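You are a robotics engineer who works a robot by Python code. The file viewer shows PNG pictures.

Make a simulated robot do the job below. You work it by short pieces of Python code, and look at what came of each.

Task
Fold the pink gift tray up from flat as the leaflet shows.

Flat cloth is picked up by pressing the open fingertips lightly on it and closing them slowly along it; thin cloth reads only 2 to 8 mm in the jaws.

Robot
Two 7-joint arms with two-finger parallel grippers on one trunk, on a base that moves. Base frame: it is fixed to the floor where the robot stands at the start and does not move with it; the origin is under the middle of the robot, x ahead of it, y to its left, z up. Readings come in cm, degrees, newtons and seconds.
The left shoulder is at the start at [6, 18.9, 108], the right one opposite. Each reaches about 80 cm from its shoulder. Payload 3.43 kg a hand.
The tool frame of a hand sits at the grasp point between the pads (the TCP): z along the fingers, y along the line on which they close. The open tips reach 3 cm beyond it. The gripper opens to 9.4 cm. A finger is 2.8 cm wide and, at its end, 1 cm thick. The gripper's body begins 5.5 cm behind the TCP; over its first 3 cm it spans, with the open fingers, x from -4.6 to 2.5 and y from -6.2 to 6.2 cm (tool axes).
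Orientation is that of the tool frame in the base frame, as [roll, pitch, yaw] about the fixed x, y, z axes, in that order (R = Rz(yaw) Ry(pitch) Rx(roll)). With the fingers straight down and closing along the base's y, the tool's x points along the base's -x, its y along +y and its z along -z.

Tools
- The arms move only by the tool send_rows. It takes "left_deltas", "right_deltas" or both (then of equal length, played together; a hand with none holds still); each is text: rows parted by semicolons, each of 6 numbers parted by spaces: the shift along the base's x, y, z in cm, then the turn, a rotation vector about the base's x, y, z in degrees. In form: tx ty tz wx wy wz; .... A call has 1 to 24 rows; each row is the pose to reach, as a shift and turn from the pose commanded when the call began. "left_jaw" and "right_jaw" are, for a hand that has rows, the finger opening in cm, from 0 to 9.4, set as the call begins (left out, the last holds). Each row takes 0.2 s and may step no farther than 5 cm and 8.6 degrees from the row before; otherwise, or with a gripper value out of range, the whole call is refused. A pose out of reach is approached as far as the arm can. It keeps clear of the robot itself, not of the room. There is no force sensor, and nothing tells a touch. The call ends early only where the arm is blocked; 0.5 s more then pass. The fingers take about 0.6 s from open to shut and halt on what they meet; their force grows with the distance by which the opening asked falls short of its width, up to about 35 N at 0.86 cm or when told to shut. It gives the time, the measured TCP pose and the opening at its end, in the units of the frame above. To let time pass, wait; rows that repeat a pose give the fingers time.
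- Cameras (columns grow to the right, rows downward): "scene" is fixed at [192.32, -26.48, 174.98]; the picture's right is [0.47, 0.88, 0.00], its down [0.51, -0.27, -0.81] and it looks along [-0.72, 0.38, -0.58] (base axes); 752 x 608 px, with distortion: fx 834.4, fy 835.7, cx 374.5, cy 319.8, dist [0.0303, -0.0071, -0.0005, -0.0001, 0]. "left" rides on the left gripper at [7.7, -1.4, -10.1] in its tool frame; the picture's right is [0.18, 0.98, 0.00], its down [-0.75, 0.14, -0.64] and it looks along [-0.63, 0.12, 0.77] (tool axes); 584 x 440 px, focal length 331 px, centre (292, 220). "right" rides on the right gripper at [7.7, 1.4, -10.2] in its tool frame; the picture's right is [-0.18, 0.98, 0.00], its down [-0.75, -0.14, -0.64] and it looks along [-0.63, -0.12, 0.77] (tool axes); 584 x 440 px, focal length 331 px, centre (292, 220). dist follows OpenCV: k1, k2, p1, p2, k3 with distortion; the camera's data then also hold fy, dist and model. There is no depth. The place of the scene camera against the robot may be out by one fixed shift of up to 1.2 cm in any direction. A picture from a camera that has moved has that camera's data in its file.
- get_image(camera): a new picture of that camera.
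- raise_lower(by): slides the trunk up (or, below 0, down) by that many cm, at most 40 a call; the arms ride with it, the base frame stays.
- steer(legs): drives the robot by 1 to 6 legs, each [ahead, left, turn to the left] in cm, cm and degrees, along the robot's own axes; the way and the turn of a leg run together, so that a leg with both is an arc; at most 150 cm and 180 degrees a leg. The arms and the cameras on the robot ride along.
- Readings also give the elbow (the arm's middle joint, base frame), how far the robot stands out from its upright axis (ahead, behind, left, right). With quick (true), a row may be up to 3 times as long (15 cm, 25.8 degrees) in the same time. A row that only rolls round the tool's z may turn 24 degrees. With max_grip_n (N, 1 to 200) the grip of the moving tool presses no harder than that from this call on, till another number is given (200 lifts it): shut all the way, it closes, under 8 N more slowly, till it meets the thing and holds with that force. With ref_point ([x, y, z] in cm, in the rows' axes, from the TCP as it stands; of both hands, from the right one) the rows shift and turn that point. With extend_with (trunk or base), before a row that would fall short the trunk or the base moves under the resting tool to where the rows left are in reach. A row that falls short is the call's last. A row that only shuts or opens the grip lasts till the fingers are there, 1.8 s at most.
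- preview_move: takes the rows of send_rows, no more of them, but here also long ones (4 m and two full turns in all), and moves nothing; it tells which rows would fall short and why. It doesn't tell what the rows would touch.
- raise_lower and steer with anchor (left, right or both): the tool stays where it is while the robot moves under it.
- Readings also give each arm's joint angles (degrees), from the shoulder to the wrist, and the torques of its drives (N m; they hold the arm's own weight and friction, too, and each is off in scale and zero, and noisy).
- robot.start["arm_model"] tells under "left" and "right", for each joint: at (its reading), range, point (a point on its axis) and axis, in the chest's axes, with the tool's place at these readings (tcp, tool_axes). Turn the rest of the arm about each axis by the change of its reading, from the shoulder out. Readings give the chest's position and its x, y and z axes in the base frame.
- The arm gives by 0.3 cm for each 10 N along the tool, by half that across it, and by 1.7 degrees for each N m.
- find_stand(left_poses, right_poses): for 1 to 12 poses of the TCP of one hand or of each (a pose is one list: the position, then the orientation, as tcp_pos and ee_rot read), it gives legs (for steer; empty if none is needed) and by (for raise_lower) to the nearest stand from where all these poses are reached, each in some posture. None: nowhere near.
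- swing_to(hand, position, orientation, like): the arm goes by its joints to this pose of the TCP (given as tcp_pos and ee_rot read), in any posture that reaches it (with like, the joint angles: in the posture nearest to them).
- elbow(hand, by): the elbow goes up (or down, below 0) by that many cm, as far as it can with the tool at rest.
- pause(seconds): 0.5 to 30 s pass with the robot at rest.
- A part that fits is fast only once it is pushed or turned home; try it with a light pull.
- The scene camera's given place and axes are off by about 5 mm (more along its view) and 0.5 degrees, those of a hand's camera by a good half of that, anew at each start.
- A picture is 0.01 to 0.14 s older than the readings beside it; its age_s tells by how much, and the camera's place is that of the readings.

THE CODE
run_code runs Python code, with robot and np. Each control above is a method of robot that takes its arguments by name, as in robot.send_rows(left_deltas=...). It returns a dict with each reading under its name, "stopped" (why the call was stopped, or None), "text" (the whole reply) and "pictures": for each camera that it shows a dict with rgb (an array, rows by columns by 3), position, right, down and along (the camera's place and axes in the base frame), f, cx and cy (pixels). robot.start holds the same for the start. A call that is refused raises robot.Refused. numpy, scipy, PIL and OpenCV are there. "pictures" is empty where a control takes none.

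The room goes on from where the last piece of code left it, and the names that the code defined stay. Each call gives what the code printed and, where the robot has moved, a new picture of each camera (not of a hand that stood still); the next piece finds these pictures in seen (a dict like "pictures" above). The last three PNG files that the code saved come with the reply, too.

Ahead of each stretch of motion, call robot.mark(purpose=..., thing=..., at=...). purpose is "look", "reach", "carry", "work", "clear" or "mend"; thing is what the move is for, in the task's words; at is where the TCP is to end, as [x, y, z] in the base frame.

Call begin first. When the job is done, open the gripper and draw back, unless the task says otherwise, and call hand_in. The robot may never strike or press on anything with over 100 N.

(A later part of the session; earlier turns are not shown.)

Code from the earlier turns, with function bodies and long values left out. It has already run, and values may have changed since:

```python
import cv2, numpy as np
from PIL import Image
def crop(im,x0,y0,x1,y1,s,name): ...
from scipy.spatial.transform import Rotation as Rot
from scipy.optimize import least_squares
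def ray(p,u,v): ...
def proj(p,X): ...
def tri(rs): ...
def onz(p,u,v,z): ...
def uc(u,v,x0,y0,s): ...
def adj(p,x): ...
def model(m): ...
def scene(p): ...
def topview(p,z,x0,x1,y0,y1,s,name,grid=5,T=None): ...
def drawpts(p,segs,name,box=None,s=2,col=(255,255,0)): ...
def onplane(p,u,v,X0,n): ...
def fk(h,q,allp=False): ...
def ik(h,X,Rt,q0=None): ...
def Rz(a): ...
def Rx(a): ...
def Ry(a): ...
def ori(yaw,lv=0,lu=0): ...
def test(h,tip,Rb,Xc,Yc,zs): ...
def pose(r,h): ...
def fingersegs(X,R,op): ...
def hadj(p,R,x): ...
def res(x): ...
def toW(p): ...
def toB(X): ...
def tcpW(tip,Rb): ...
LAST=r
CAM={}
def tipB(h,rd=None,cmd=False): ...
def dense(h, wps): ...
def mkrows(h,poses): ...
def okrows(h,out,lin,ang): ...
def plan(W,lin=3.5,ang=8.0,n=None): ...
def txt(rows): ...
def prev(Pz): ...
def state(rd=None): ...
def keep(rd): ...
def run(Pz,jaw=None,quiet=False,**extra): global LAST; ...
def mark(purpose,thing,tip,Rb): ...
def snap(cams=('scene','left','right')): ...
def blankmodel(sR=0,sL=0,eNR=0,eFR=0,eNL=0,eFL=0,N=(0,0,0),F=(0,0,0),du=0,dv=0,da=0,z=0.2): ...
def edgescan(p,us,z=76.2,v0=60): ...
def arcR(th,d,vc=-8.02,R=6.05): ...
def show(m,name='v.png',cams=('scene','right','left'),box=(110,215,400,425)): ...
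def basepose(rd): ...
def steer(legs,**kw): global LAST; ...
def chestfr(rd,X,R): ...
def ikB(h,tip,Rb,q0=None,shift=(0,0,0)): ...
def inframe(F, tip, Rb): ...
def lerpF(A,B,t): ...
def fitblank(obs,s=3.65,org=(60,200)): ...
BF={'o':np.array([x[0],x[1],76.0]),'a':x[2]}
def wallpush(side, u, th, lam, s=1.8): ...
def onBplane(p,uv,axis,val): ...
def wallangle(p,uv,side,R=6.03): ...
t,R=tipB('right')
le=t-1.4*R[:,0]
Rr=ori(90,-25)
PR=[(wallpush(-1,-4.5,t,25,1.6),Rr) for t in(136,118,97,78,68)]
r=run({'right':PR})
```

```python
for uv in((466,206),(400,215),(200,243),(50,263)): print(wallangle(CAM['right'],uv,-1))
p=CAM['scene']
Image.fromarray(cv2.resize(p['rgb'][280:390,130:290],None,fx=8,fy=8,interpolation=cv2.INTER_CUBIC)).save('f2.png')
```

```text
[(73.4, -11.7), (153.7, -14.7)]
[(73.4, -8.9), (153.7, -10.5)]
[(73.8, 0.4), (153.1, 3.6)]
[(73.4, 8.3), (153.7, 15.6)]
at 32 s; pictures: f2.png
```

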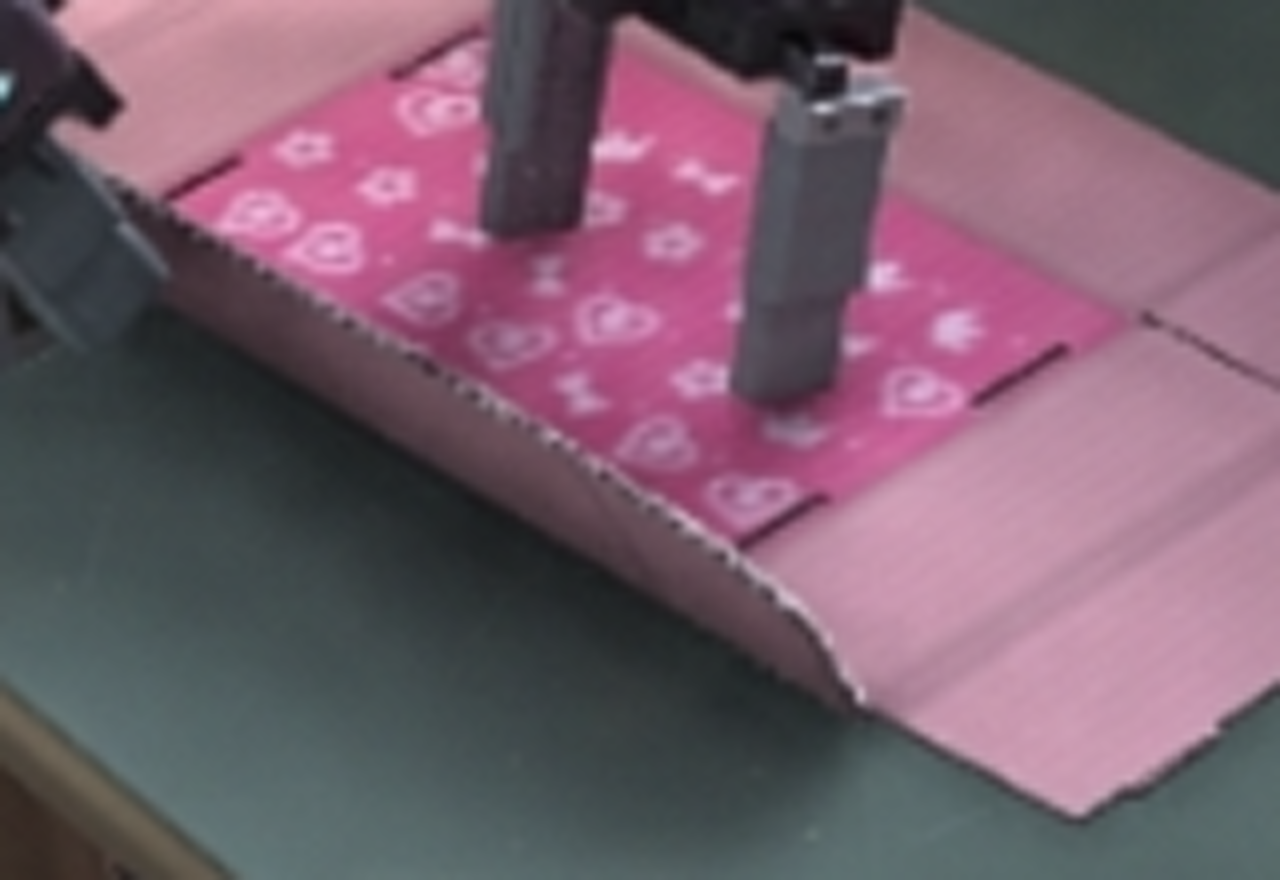

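```python
def wallpush2(side,u,th,lam,rr=4.6):
    t,l=np.radians(th),np.radians(lam)
    le=np.array([-0.15+rr*np.cos(t)+.2*np.sin(t),.2+rr*np.sin(t)-.2*np.cos(t)])
    c=le+1.4*np.array([np.cos(l),-np.sin(l)])
    return np.array([u,side*(7.89+c[0]),c[1]]),ori(-90*side,side*lam)
PR=[wallpush2(-1,u,t,l) for u,t,l in((-4.8,78,25),(-5.3,96,24),(-5.8,116,22),(-6,134,19),(-6,149,16),(-6,160,14),(-6,166,13),(-6,168,13))]
Pz={'right':PR};prev(Pz)
mark('work','pink gift tray: set the crease of the right long wall',*PR[-1])
r=run(Pz)
print(r['left_joint torques'],r['right_joint torques'],r['chest position'])
snap();show(blankmodel(sR=163),box=(60,200,380,410))
```

```text
8 rows; every row is in reach
t 34.2
left tip [ 2.54 -0.21  0.66] err [0.15 0.05 0.78] rot err [ 0.29 -0.21 -0.45] open 9.35 q [-13.3, 43.8, 30.5, 74.8, 35.0, 30.8, -104.8]
right tip [-6.   -4.86  2.1 ] err [ 0.   -0.21  1.07] rot err [ 0.6  -0.58 -0.08] open 0.0 q [-14.6, 32.1, 32.8, 95.0, 37.9, 22.1, -117.3]
[-3.46, -6.74, -2.0, 0.57, 0.51, 0.5, 0.11] [-6.12, -2.47, -0.97, -0.44, 0.64, 0.5, -0.07] [7.0, -7.3, 108.09]
at 35 s; pictures: scene, right, v.png
```

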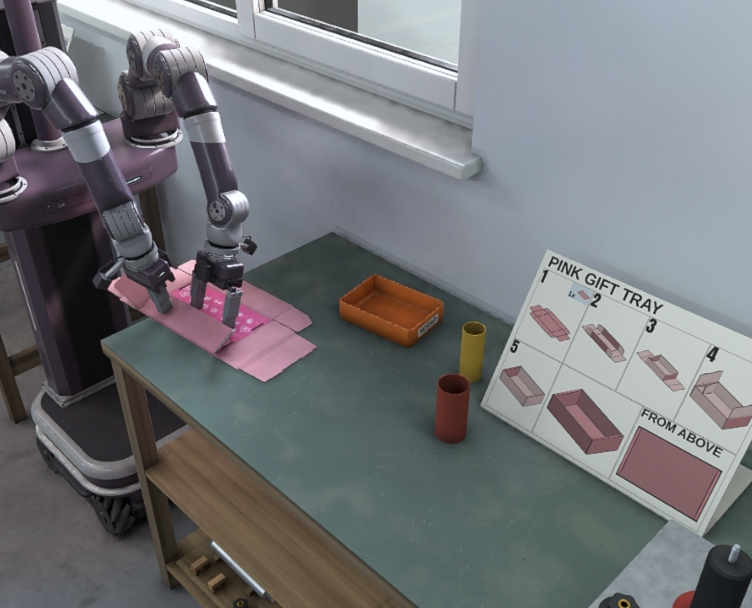

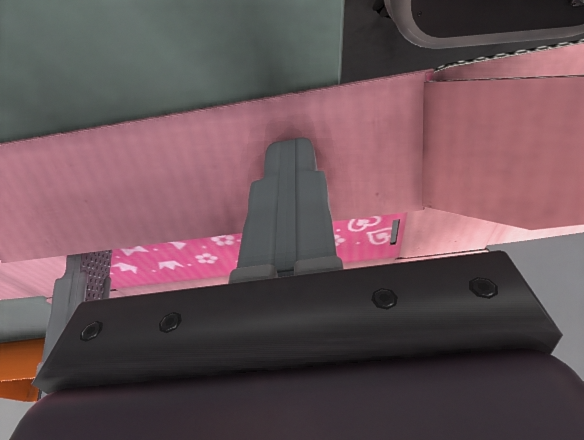

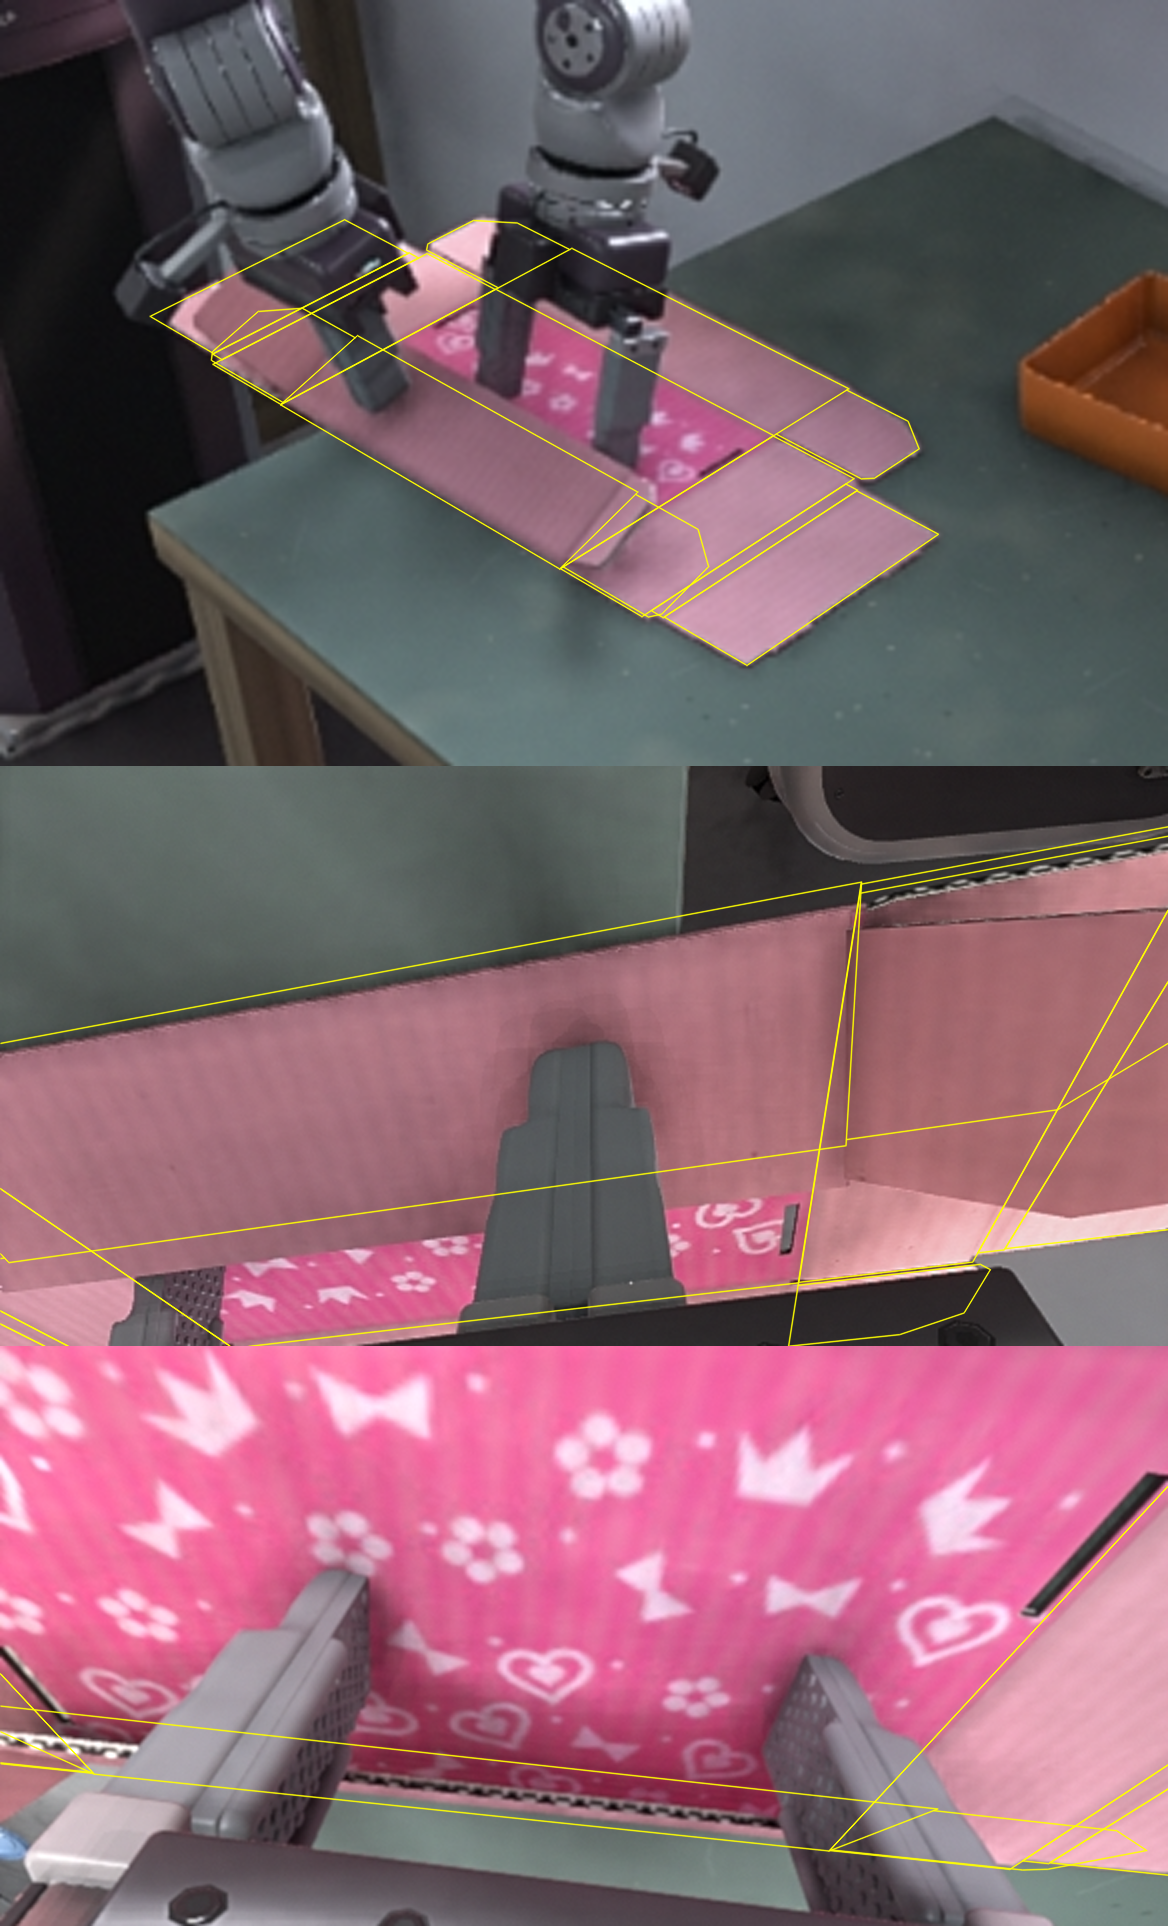

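```python
PR=[wallpush2(-1,u,t,l) for u,t,l in((-6,155,14),(-6,140,16),(-5.8,120,18),(-5.5,98,19),(-5.2,80,20),(-5,70,20))]
mark('clear','pink gift tray: let the right long wall spring back',*PR[-1])
r=run({'right':PR})
print(r['left_joint torques'],r['right_joint torques'],r['chest position'])
snap();show(blankmodel(sR=80),box=(60,200,380,410),cams=('scene','right'))
```

```text
t 36.4
left tip [ 2.53 -0.2   0.67] err [0.14 0.05 0.79] rot err [-0.01 -0.09 -0.38] open 9.35 q [-13.4, 43.4, 30.7, 75.0, 35.5, 30.7, -105.2]
right tip [ -5.15 -10.74   4.23] err [-0.15  0.08  0.26] rot err [ 0.1  -0.09 -0.17] open 0.0 q [-1.5, 29.3, 34.8, 92.4, 40.5, 31.8, -130.9]
[-1.35, -5.79, -2.65, -0.67, 0.12, -0.31, 0.12] [-0.6, -12.56, -8.34, -2.72, 0.14, 0.19, 0.01] [7.33, -7.08, 107.94]
at 36 s; pictures: scene, right, v.png
```

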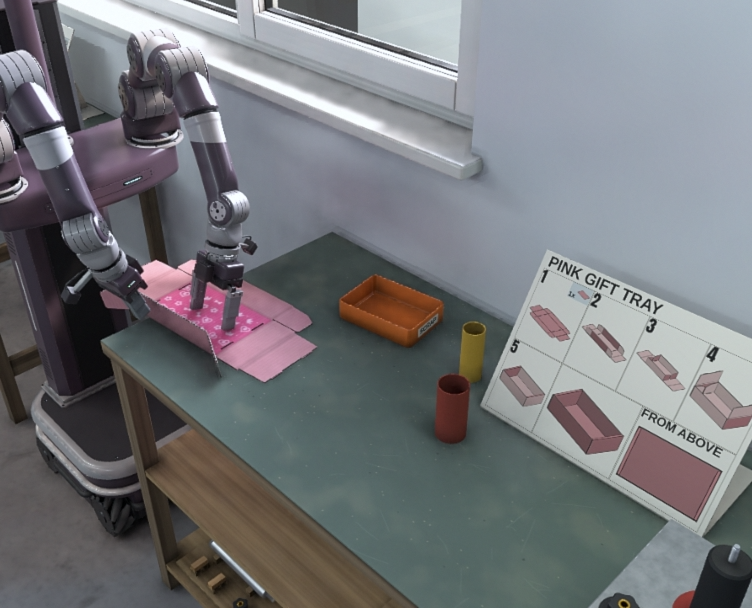

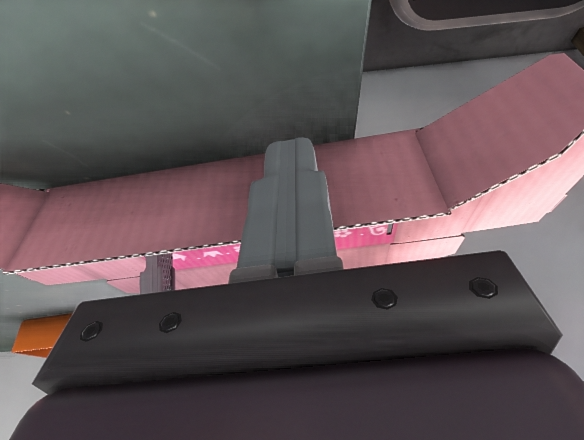

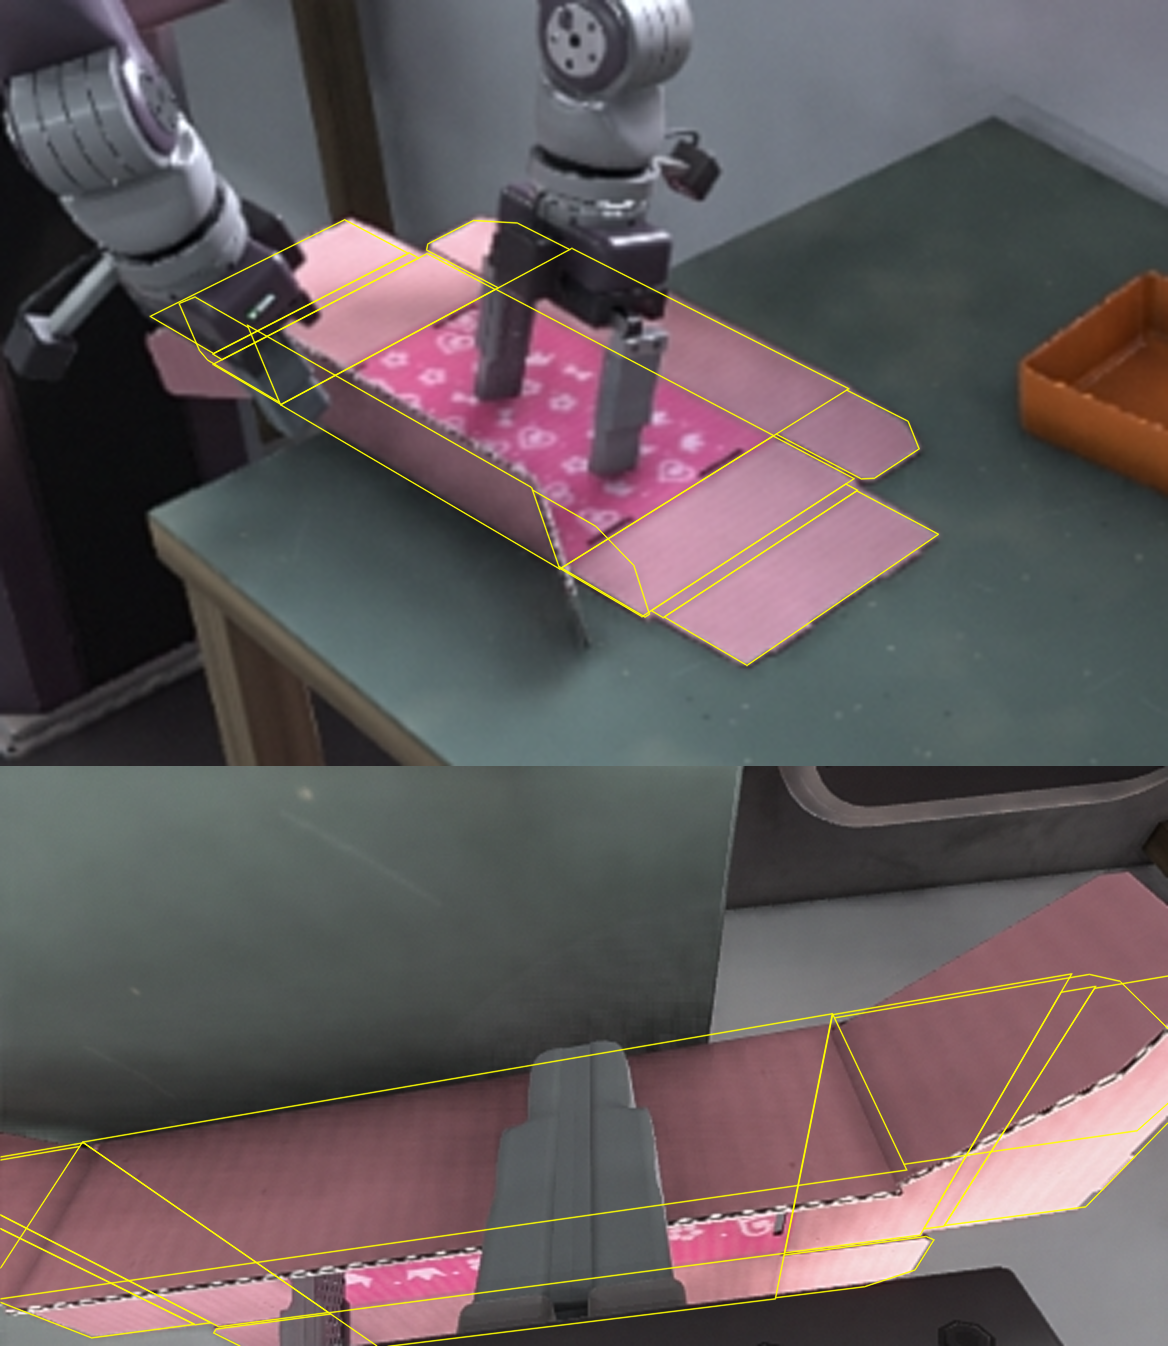

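```python
for uv in((450,213),(400,219),(200,247),(50,266)): print(wallangle(CAM['right'],uv,-1))
def hand_pts(tip,Rb,op):
    # rough point cloud of a hand in the blank frame
    X=np.array(tip)-3*Rb[:,2];P=[]
    def box(x0,x1,y0,y1,z0,z1,st=1.2):
        g=np.meshgrid(*[np.linspace(a,b,max(2,int(np.ceil((b-a)/st))+1)) for a,b in((x0,x1),(y0,y1),(z0,z1))])
        P.append(np.stack([k.ravel() for k in g],1))
    for s in(-1,1):
        a,b=sorted((s*op/2,s*(op/2+1)));box(-1.4,1.4,a,b,0.5,3)
        a,b=sorted((s*op/2,s*(op/2+1.5)));box(-1.4,1.4,a,b,-5.5,.5)
        a,b=sorted((s*op/2,s*(op/2+1.5)));box(-1.6,1.6,a,b,-7.5,-5.5)
    box(-2.5,2.5,-5.2,5.2,-11,-5.5);box(-4.6,-2.5,-1.8,1.8,-10.5,-5.5);box(-3.8,3.8,-3.8,3.8,-24,-11,2);box(6,9.8,-3,3,-13,-9.3)
    return np.vstack(P)@Rb.T+X
from scipy.spatial import cKDTree
def handgap(Pz,ops):
    out=[]
    n=len(list(Pz.values())[0])
    for i in range(n):
        A=[hand_pts(*(Pz[h][i] if h in Pz else tipB(h)),ops[h]) for h in('left','right')]
        out.append(cKDTree(A[0]).query(A[1])[0].min())
    return np.round(out,1)
Ll=ori(-90,28);Rh=ori(90,-18)
PL=plan({'left':[((2,1.5,3.0),ori(-90,20)),((-4,11,4.0),ori(-90,25)),((-8.6,16.3,2.0),Ll)]},n=9)['left'];PL+=[PL[-1]]*4
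PR=plan({'right':[((-4.2,-11.0,7.3),ori(90,-20)),((-2,-8.0,8.6),ori(90,-19)),((1.2,-2.8,6.5),Rh),((2,-0.8,2.2),Rh),((2,-0.8,0.05),Rh)]},n=13)['right']
Pz={'left':PL,'right':PR};prev(Pz);print(handgap(Pz,{'left':0,'right':9.4}))
print(np.array([p[0] for p in PR]))
```

```text
[(90.1, -11.9), (145.6, -13.8)]
[(89.2, -9.6), (146.7, -10.7)]
[(89.5, 0.5), (146.4, 2.9)]
[(87.7, 8.9), (148.9, 14.7)]
13 rows; every row is in reach
[ 9.5 10.8 12.7 14.1 15.3 15.6 15.9 16.2 16.6 15.5 15.1 15.1 15.2]
[[ -4.84 -10.94   5.31]
 [ -4.5  -11.     6.65]
 [ -3.97 -10.88   7.58]
 [ -3.    -9.57   8.31]
 [ -1.91  -7.86   8.6 ]
 [ -0.83  -6.24   8.31]
 [  0.23  -4.56   7.65]
 [  1.04  -3.14   6.78]
 [  1.5   -2.1    5.68]
 [  1.84  -1.22   4.07]
 [  2.    -0.81   2.49]
 [  2.    -0.8    1.17]
 [  2.    -0.8    0.05]]
at 36 s; pictures: scene
```

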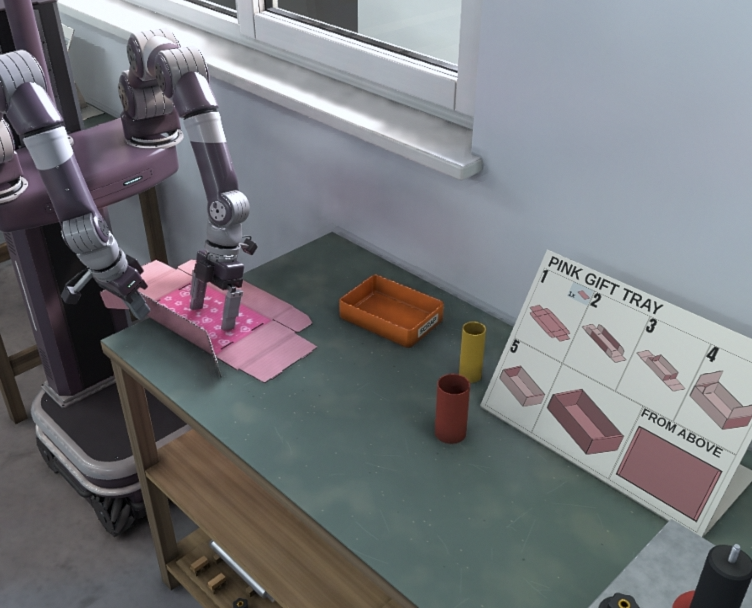

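```python
mark('reach','pink gift tray: left long wall (right hand holds the floor)',*PL[-1])
r=run(Pz,jaw={'left':0,'right':9.4})
print(r['left_joint torques'],r['right_joint torques'],r['chest position'])
snap();show(blankmodel(sR=85,eNR=-30,eFR=-30),box=(60,200,380,410))
```

```text
t 40.0
left tip [-8.49 16.4   1.87] err [ 0.11  0.1  -0.13] rot err [-0.   -0.18 -0.04] open 0.0 q [16.7, 16.9, 57.9, 92.2, 58.9, 32.7, -156.1]
right tip [ 2.14 -0.65  0.72] err [0.14 0.15 0.67] rot err [ 0.2  -0.1  -0.07] open 9.34 q [-15.9, 47.4, 26.3, 74.3, 34.2, 33.6, -109.4]
[-0.14, -10.08, -8.07, -1.84, 0.09, 0.46, 0.01] [1.73, -8.58, -4.6, -1.9, -0.44, -1.45, -0.06] [7.03, -7.11, 108.3]
at 40 s; pictures: scene, right, left, v.png
```

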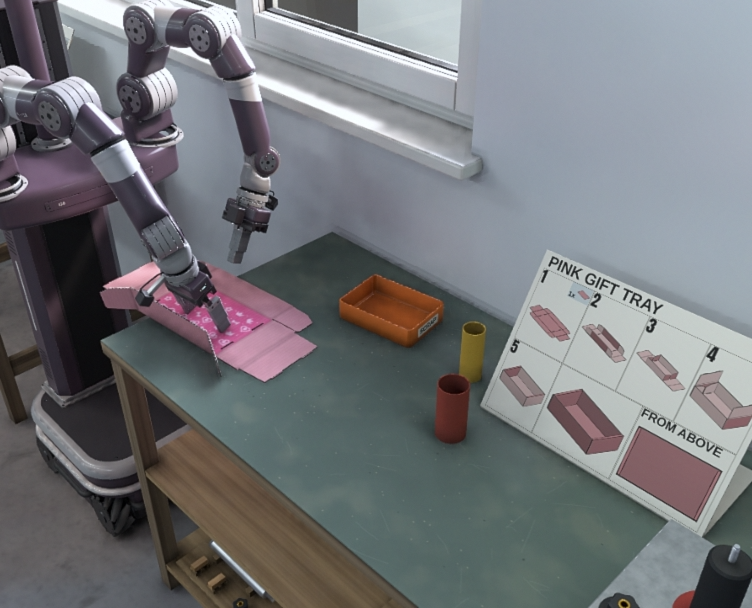

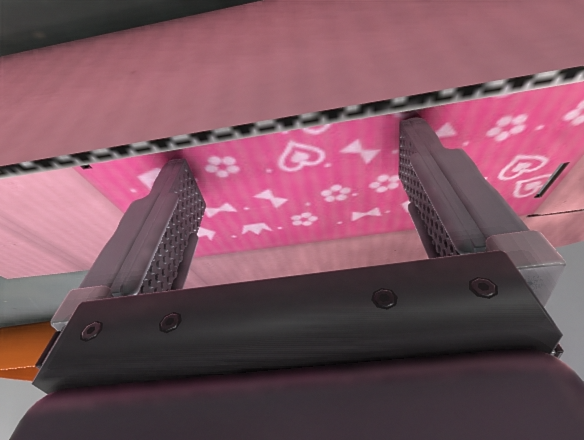

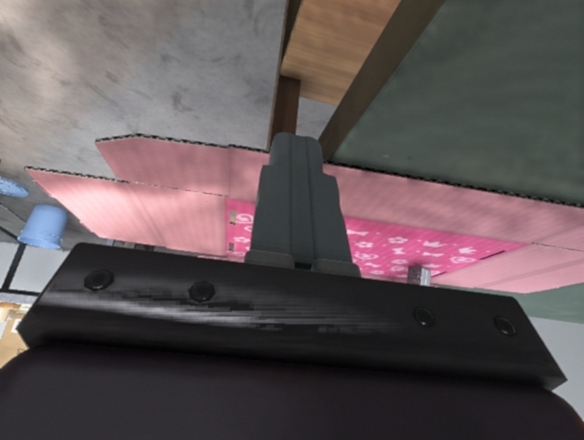

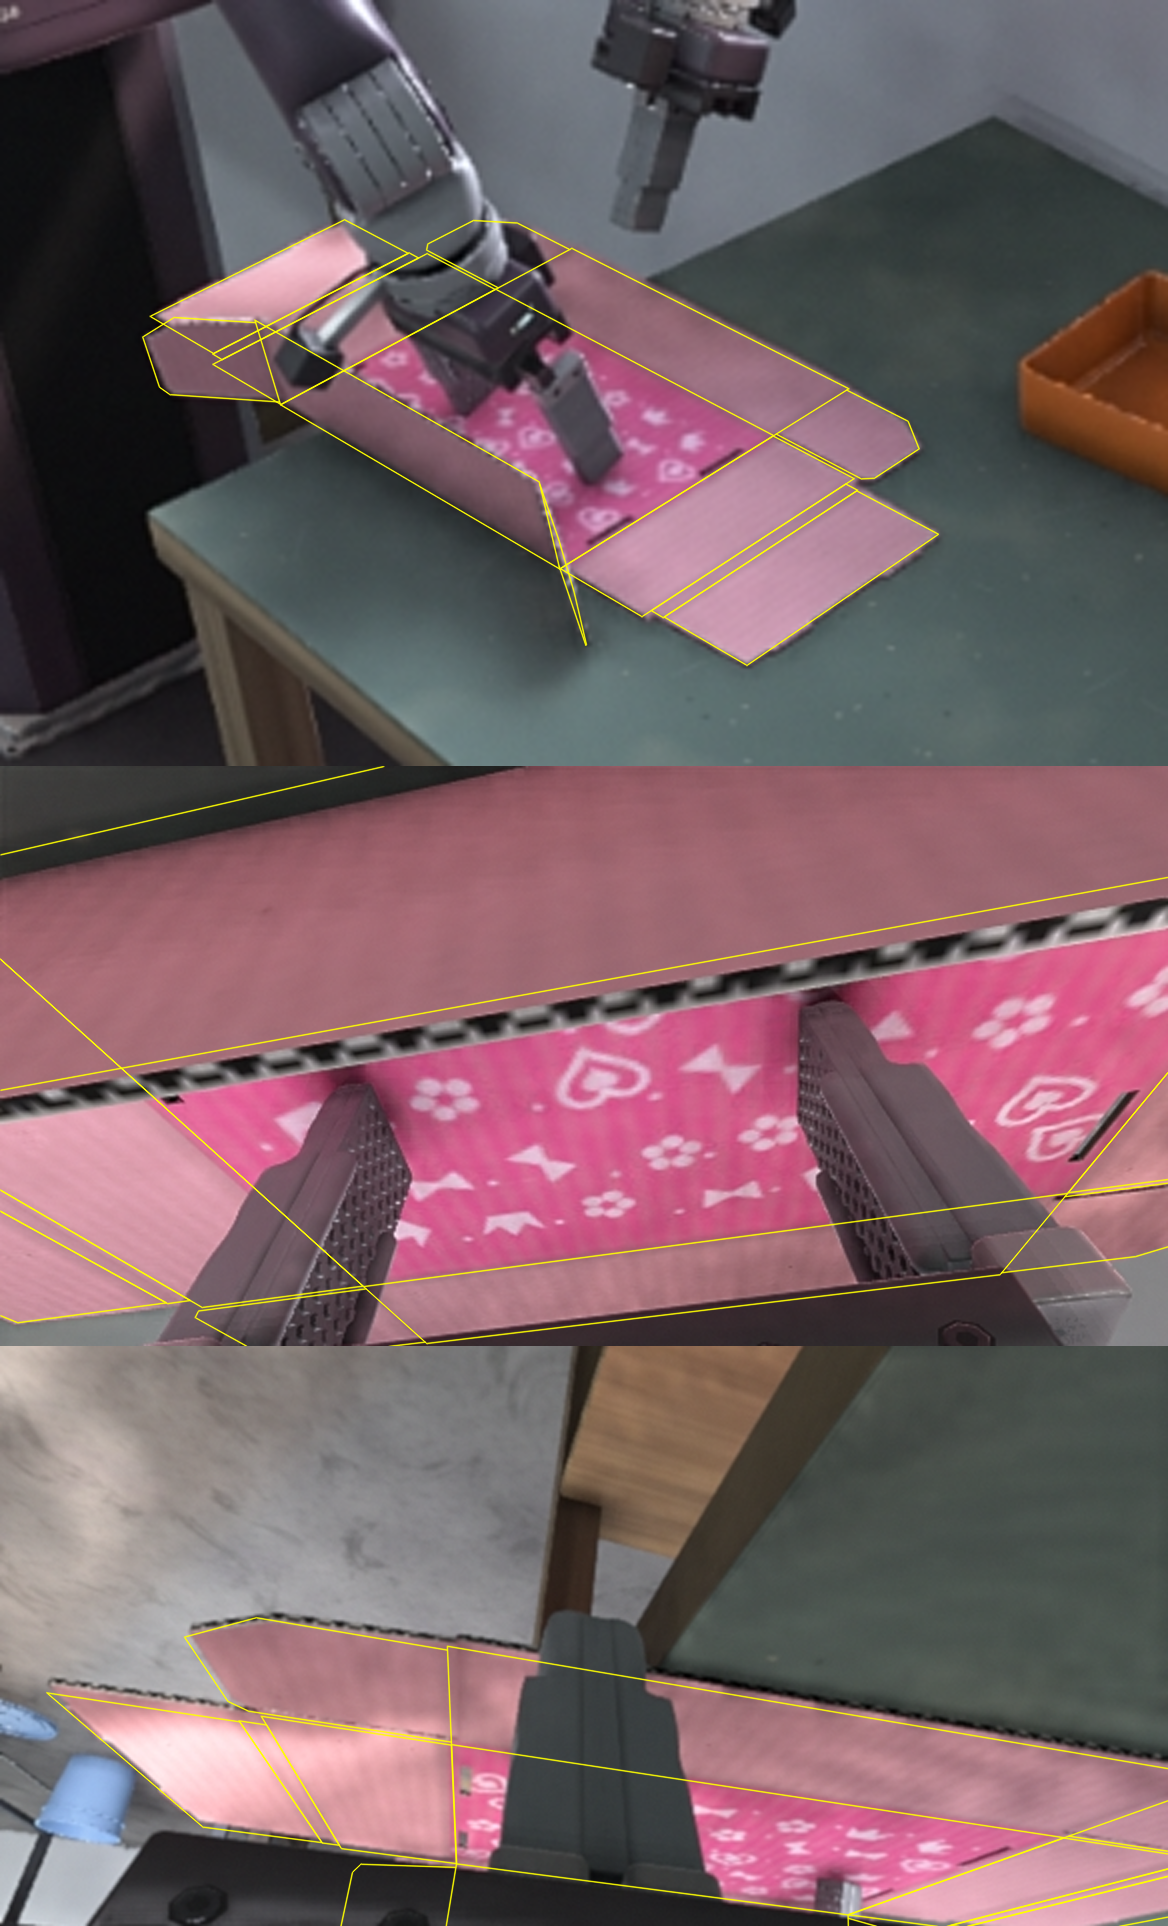

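```python
p=CAM['left']
for uv in((330,160),(385,85),(443,0)): print('table edge',toB(onz(p,*uv,76)))
edgescan(p,(160,200,250,360,420),v0=125)
# rebuild the right camera of the loaded picture
def camat(h,tip,Rb):
    X0,R0=pose(LAST,h);X,R=tcpW(tip,Rb);D=R@R0.T;q=dict(CAM[h])
    q['position']=X+D@(CAM[h]['position']-X0)
    for k in('right','down','along'):q[k]=D@CAM[h][k]
    return q
c=camat('right',(-6,-4.86,2.1),Rot.from_rotvec(np.radians([.6,-.58,-.08])).as_matrix()@ori(90,-13))
def rr(x):
    m=blankmodel(sR=x[0],eNR=x[1],dv=x[2],z=x[3])['earNR'];uv=proj(c,m)
    return np.r_[uv[5]-(424,209),uv[4]-(535,225.5),uv[0]-(424,81),(x[3]-.3)*10]
f=least_squares(rr,[150,-30,0,.3]);print(f.x,f.fun)
```

```text
table edge [-6.17 14.36  0.  ]
table edge [-5.57 19.91  0.  ]
table edge [-5.32 23.29  0.  ]
160 140 [-15.01  13.87   0.2 ]
200 146 [-12.99  13.94   0.2 ]
250 151 [-10.41  14.27   0.2 ]
360 170 [-4.46 14.25  0.2 ]
420 181 [-0.96 14.18  0.2 ]
[152.8  -44.52   0.87   0.25] [-2.82 -4.51  3.17  2.36 -3.28  1.77 -0.5 ]
at 40 s; pictures: none, as the robot has not moved
```

```python
off=np.array([0,.15,0])
W=[((-8.6,16.0,-0.3),Ll),((-8.6,15.25,-2.2),Ll),(wallpush(1,-8.6,-2,28,2.0)+off+[0,.15,0],Ll)]
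PL=plan({'left':W},lin=2.2)['left']+[(wallpush(1,u,t,28,s)+off,Ll) for t,u,s in((4,-8.6,2),(14,-8.6,2),(26,-8.6,2),(39,-8.5,1.9),(52,-8.1,1.8),(65,-7.3,1.7))]
for u,t,l in((-6.4,80,27),(-5.6,96,26),(-5.2,112,25),(-5,126,23),(-5,138,21),(-5,147,20),(-5,151,19)):
    a,b=wallpush2(1,u,t,l,4.5);PL.append((a+off*.5,b))
tr,Rr=tipB('right',cmd=True)
Pz={'left':PL,'right':[(tr+[0,0,-.2],Rr)]*len(PL)};prev(Pz);print(handgap(Pz,{'left':0,'right':9.4}))
mark('work','pink gift tray: fold the left long wall up',*PL[-1])
r=run(Pz)
print(r['left_joint torques'],r['right_joint torques'],r['chest position'])
t,R=tipB('left');le=t-1.4*R[:,0];print(le,180-np.degrees(np.arctan2(le[2]-.2,7.8-le[1]))+2.5)
snap();show(blankmodel(sR=86,eNR=-30,eFR=-30,sL=148),box=(60,200,380,410))
```

```text
16 rows; every row is in reach
[14.9 14.4 13.5 13.3 13.1 12.7 12.1 11.4 10.4  9.3  8.1  6.8  5.7  4.8  4.3  4. ]
t 43.7
left tip [-5.05  5.62  2.46] err [-0.05  0.32  0.36] rot err [0.1  0.09 0.13] open 0.0 q [-8.4, 23.5, 45.9, 91.5, 53.0, 23.0, -125.2]
right tip [ 2.09 -0.72  0.71] err [0.09 0.08 0.86] rot err [-0.3  -0.1   0.03] open 9.34 q [-16.0, 47.7, 25.9, 74.1, 33.0, 33.5, -108.3]
[-4.12, -10.12, -7.89, -4.34, 1.14, 0.68, -0.01] [-2.35, -6.68, -2.17, 0.33, 0.19, 0.05, -0.07] [7.06, -7.05, 108.2]
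[-5.04  4.29  2.92] 144.77083683188158
at 44 s; pictures: scene, left, v.png
```

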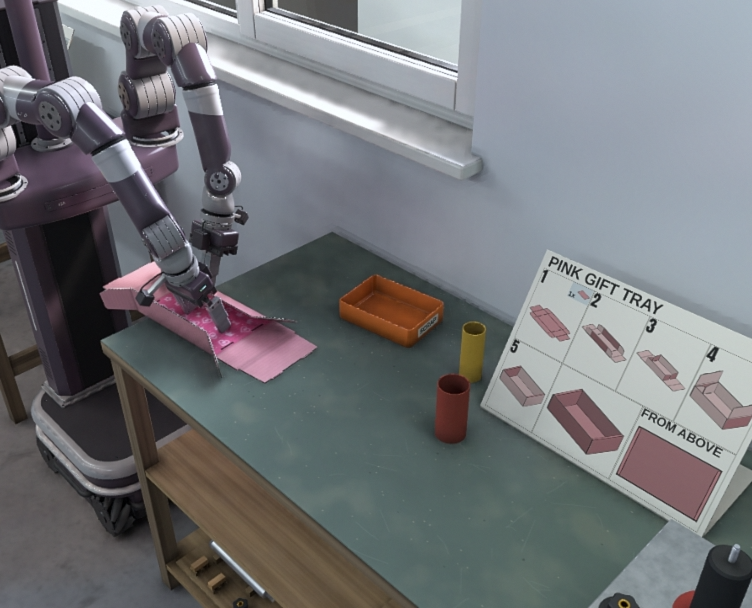

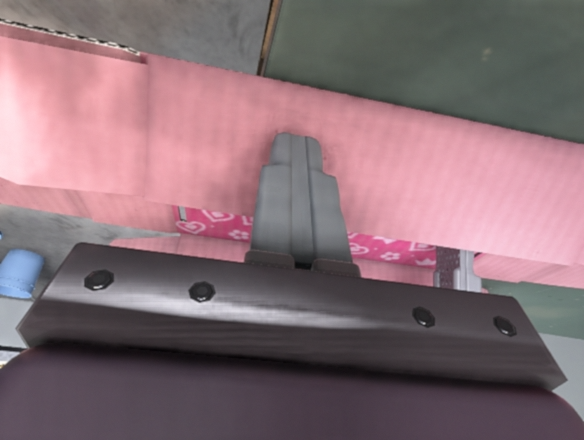

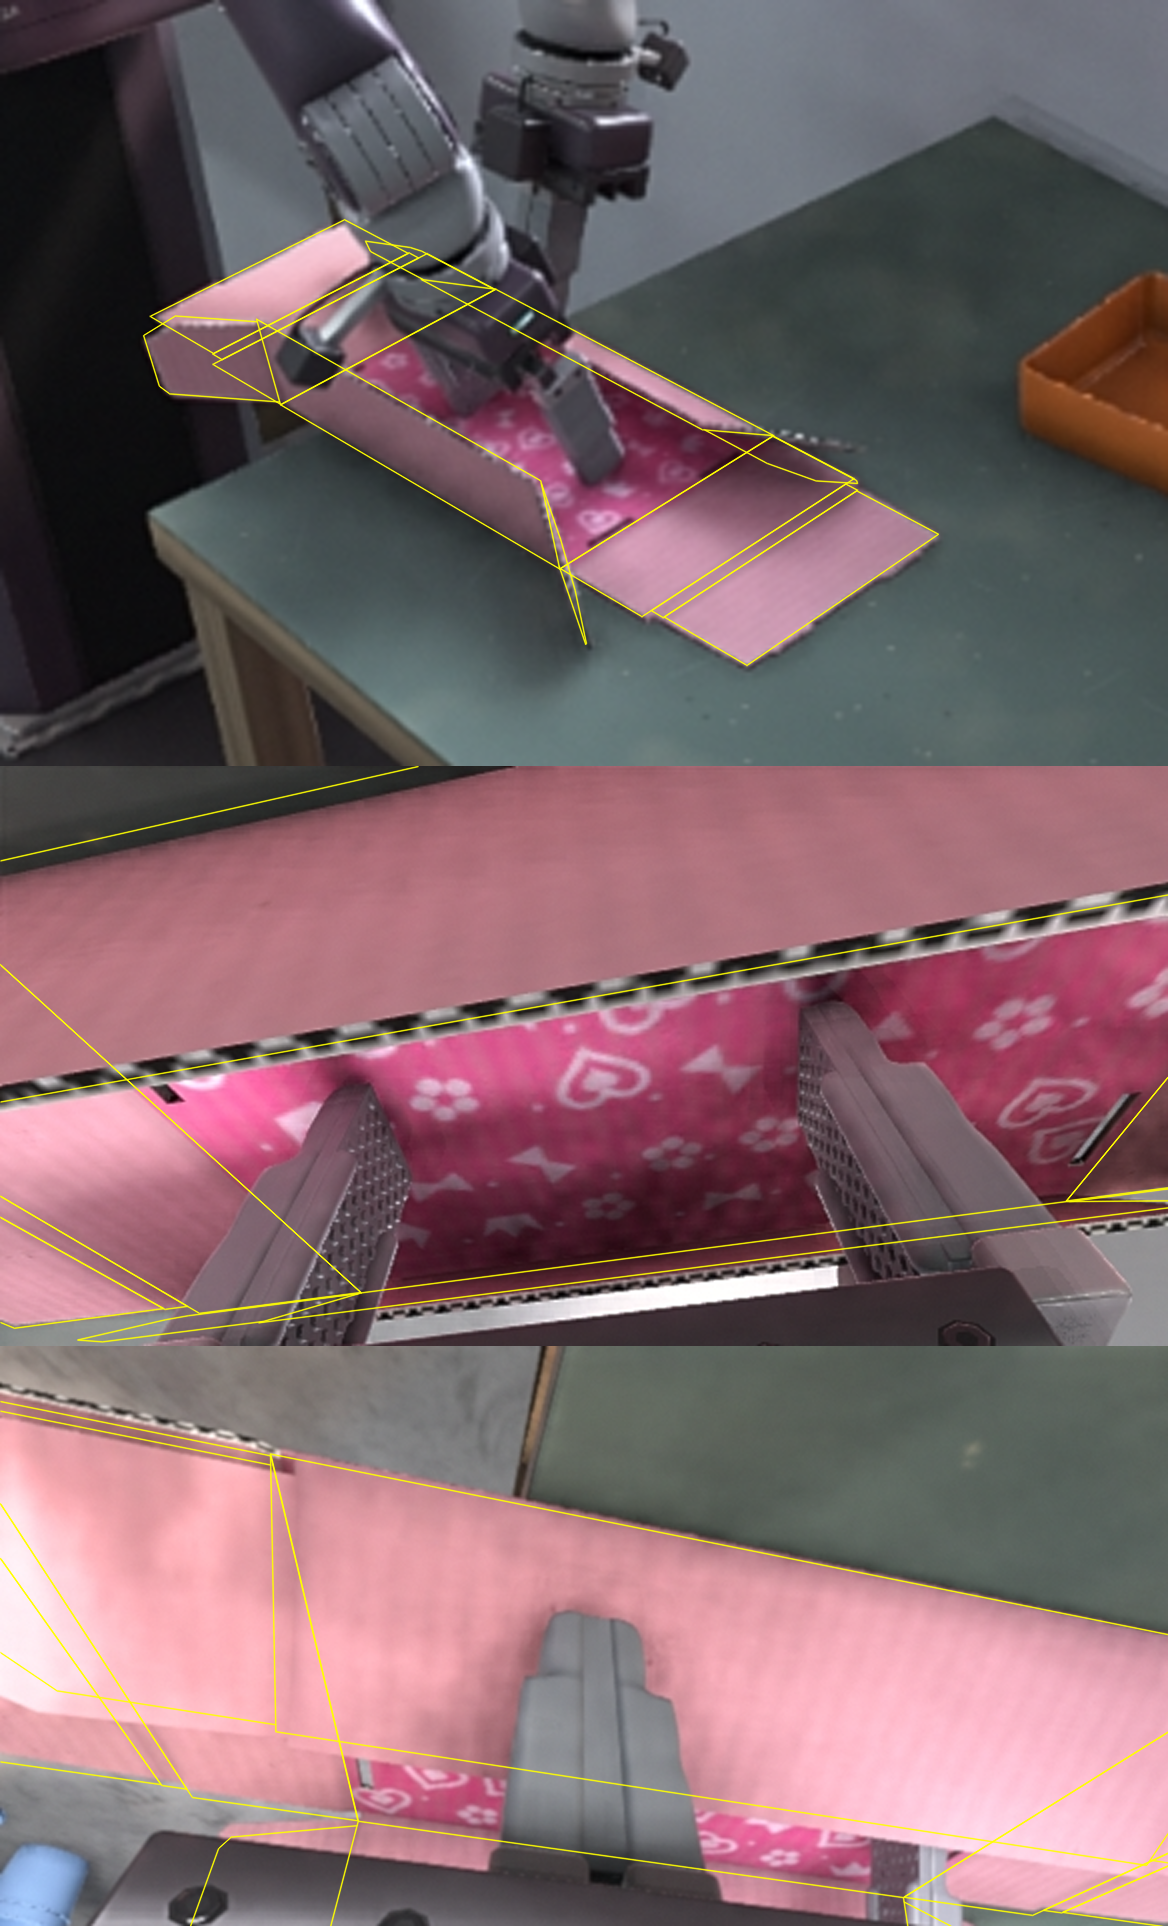

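```python
PL=[]
for u,t,l in((-5,155,18),(-5,158,17)):
    a,b=wallpush2(1,u,t,l,4.5);PL.append((a+off*.5,b))
r=run({'left':PL})
print(r['left_joint torques'],r['right_joint torques'],r['chest position'])
t,R=tipB('left');le=t-1.4*R[:,0];print(le,180-np.degrees(np.arctan2(le[2]-.2,7.8-le[1]))+2.5)
snap();show(blankmodel(sR=86,eNR=-30,eFR=-30,sL=150,eFL=-30,eNL=-15),box=(60,200,380,410),cams=('scene','left'))
```

```text
t 45.3
left tip [-5.12  5.3   2.29] err [-0.12  0.25  0.63] rot err [-0.1  -0.19 -0.18] open 0.0 q [-9.9, 24.8, 44.2, 92.2, 50.7, 21.3, -122.0]
right tip [ 2.1  -0.76  0.71] err [0.1  0.04 0.86] rot err [-0.4  -0.19  0.1 ] open 9.34 q [-16.0, 47.8, 25.9, 74.0, 32.9, 33.6, -108.3]
[-4.77, -9.51, -7.71, -4.2, 1.04, 0.34, -0.02] [-2.44, -6.56, -2.34, 0.47, 0.12, 0.39, 0.07] [7.05, -7.07, 108.2]
[-5.12  3.97  2.7 ] 149.34475498509659
at 46 s; pictures: scene, left, v.png
```

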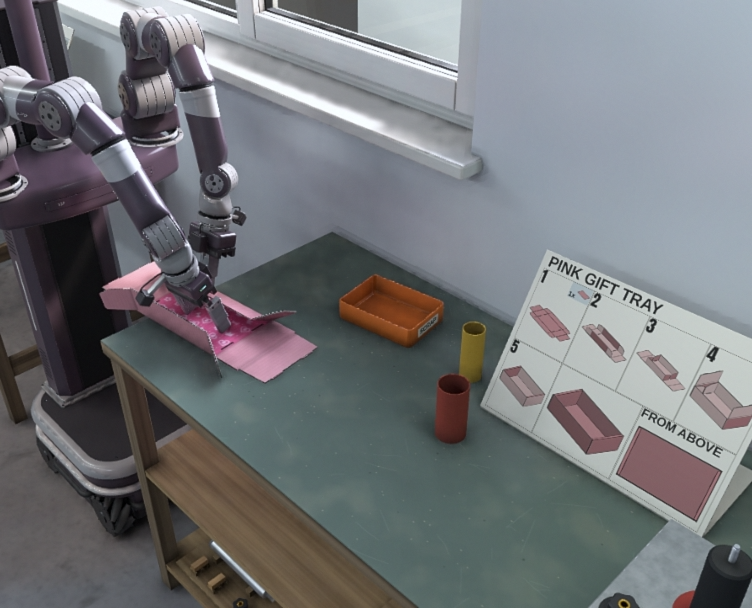

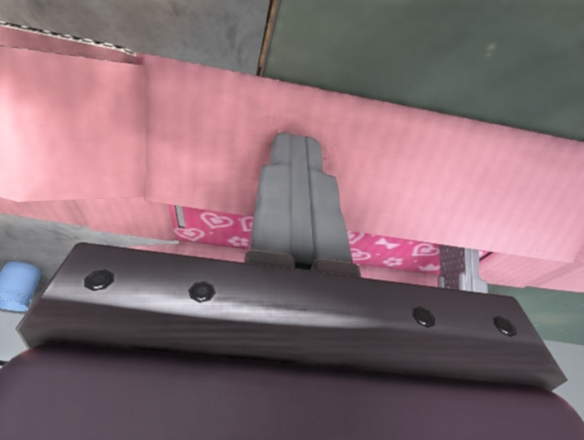

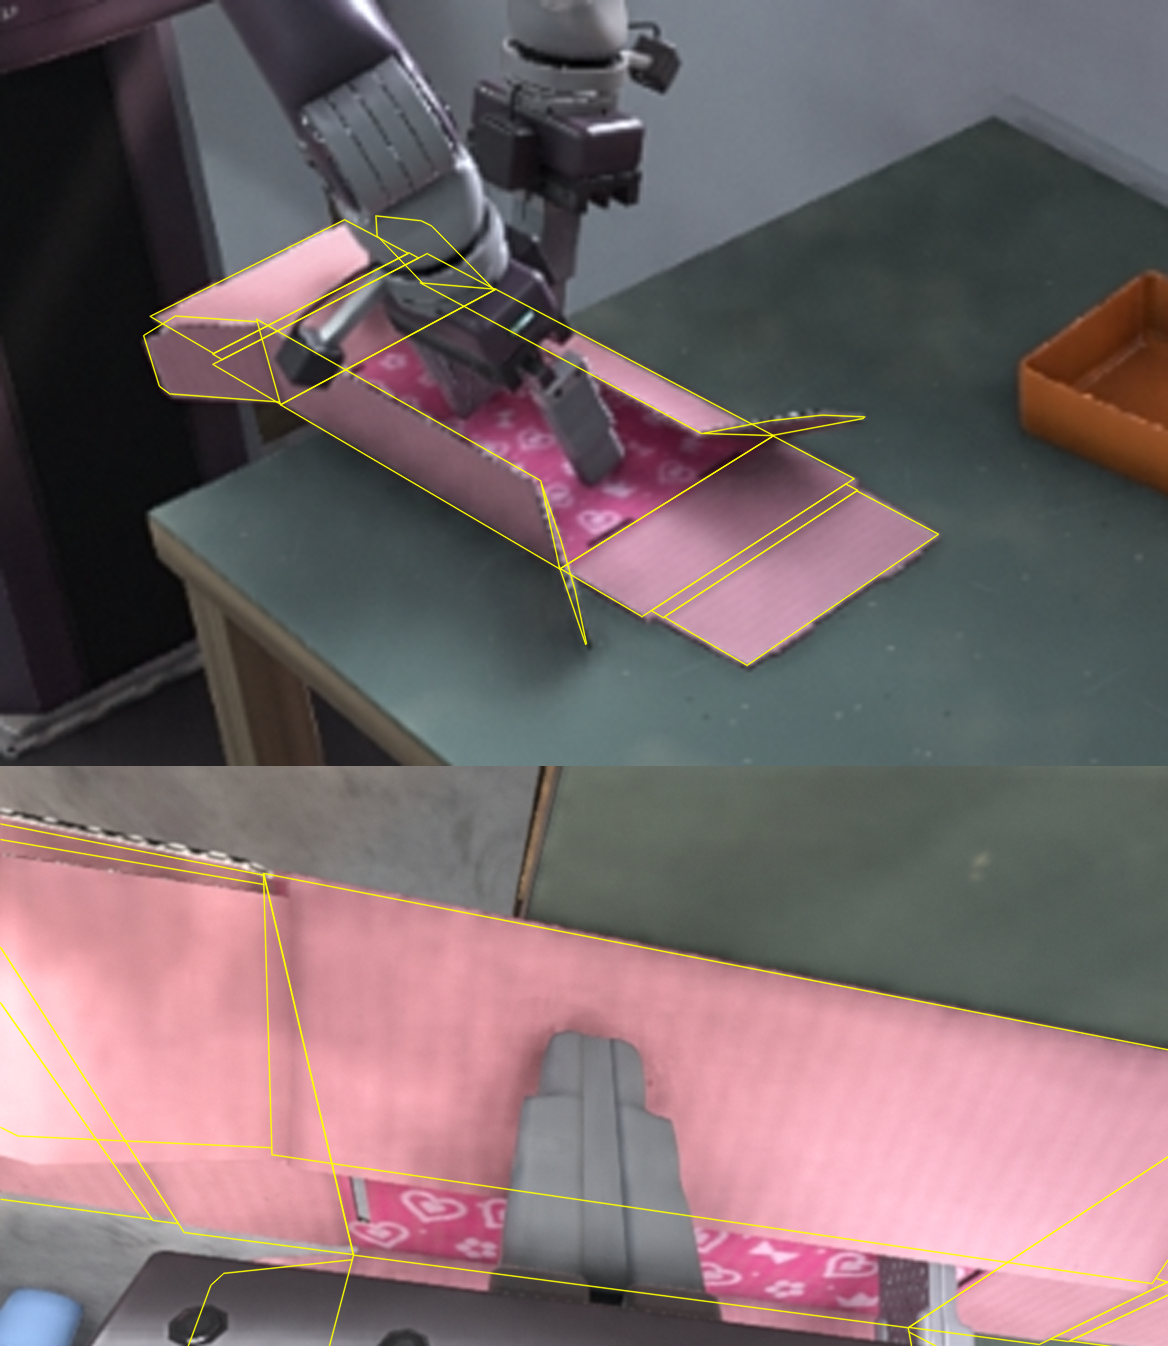

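```python
W=[]
for u,t,l in((-5,140,17),(-5,115,17),(-5.5,88,16),(-7,66,13)):
    W.append(wallpush2(1,u,t,l,4.5))
W+=[((-11.5,13.8,2.8),ori(-90,6)),((-15.0,14.2,1.3),ori(-90,2))]
Pz=plan({'left':W},lin=2.8);prev(Pz)
mark('reach','pink gift tray: near left ear',*Pz['left'][-1])
r=run(Pz)
snap();show(blankmodel(sR=85,eNR=-30,eFR=-30,sL=82,eFL=-20,eNL=-10),box=(60,200,380,410))
```

```text
8 rows; every row is in reach
t 49.0
left tip [-15.05  14.1    1.09] err [-0.05 -0.1  -0.21] rot err [-0.2   0.1   0.06] open 0.0 q [-10.1, 13.6, 50.2, 113.3, 39.5, 3.1, -113.0]
right tip [ 2.11 -0.77  0.72] err [0.11 0.03 0.87] rot err [-0.1  -0.1   0.13] open 9.34 q [-16.0, 47.6, 26.0, 74.2, 33.2, 33.6, -108.6]
at 49 s; pictures: scene, left, v.png
```

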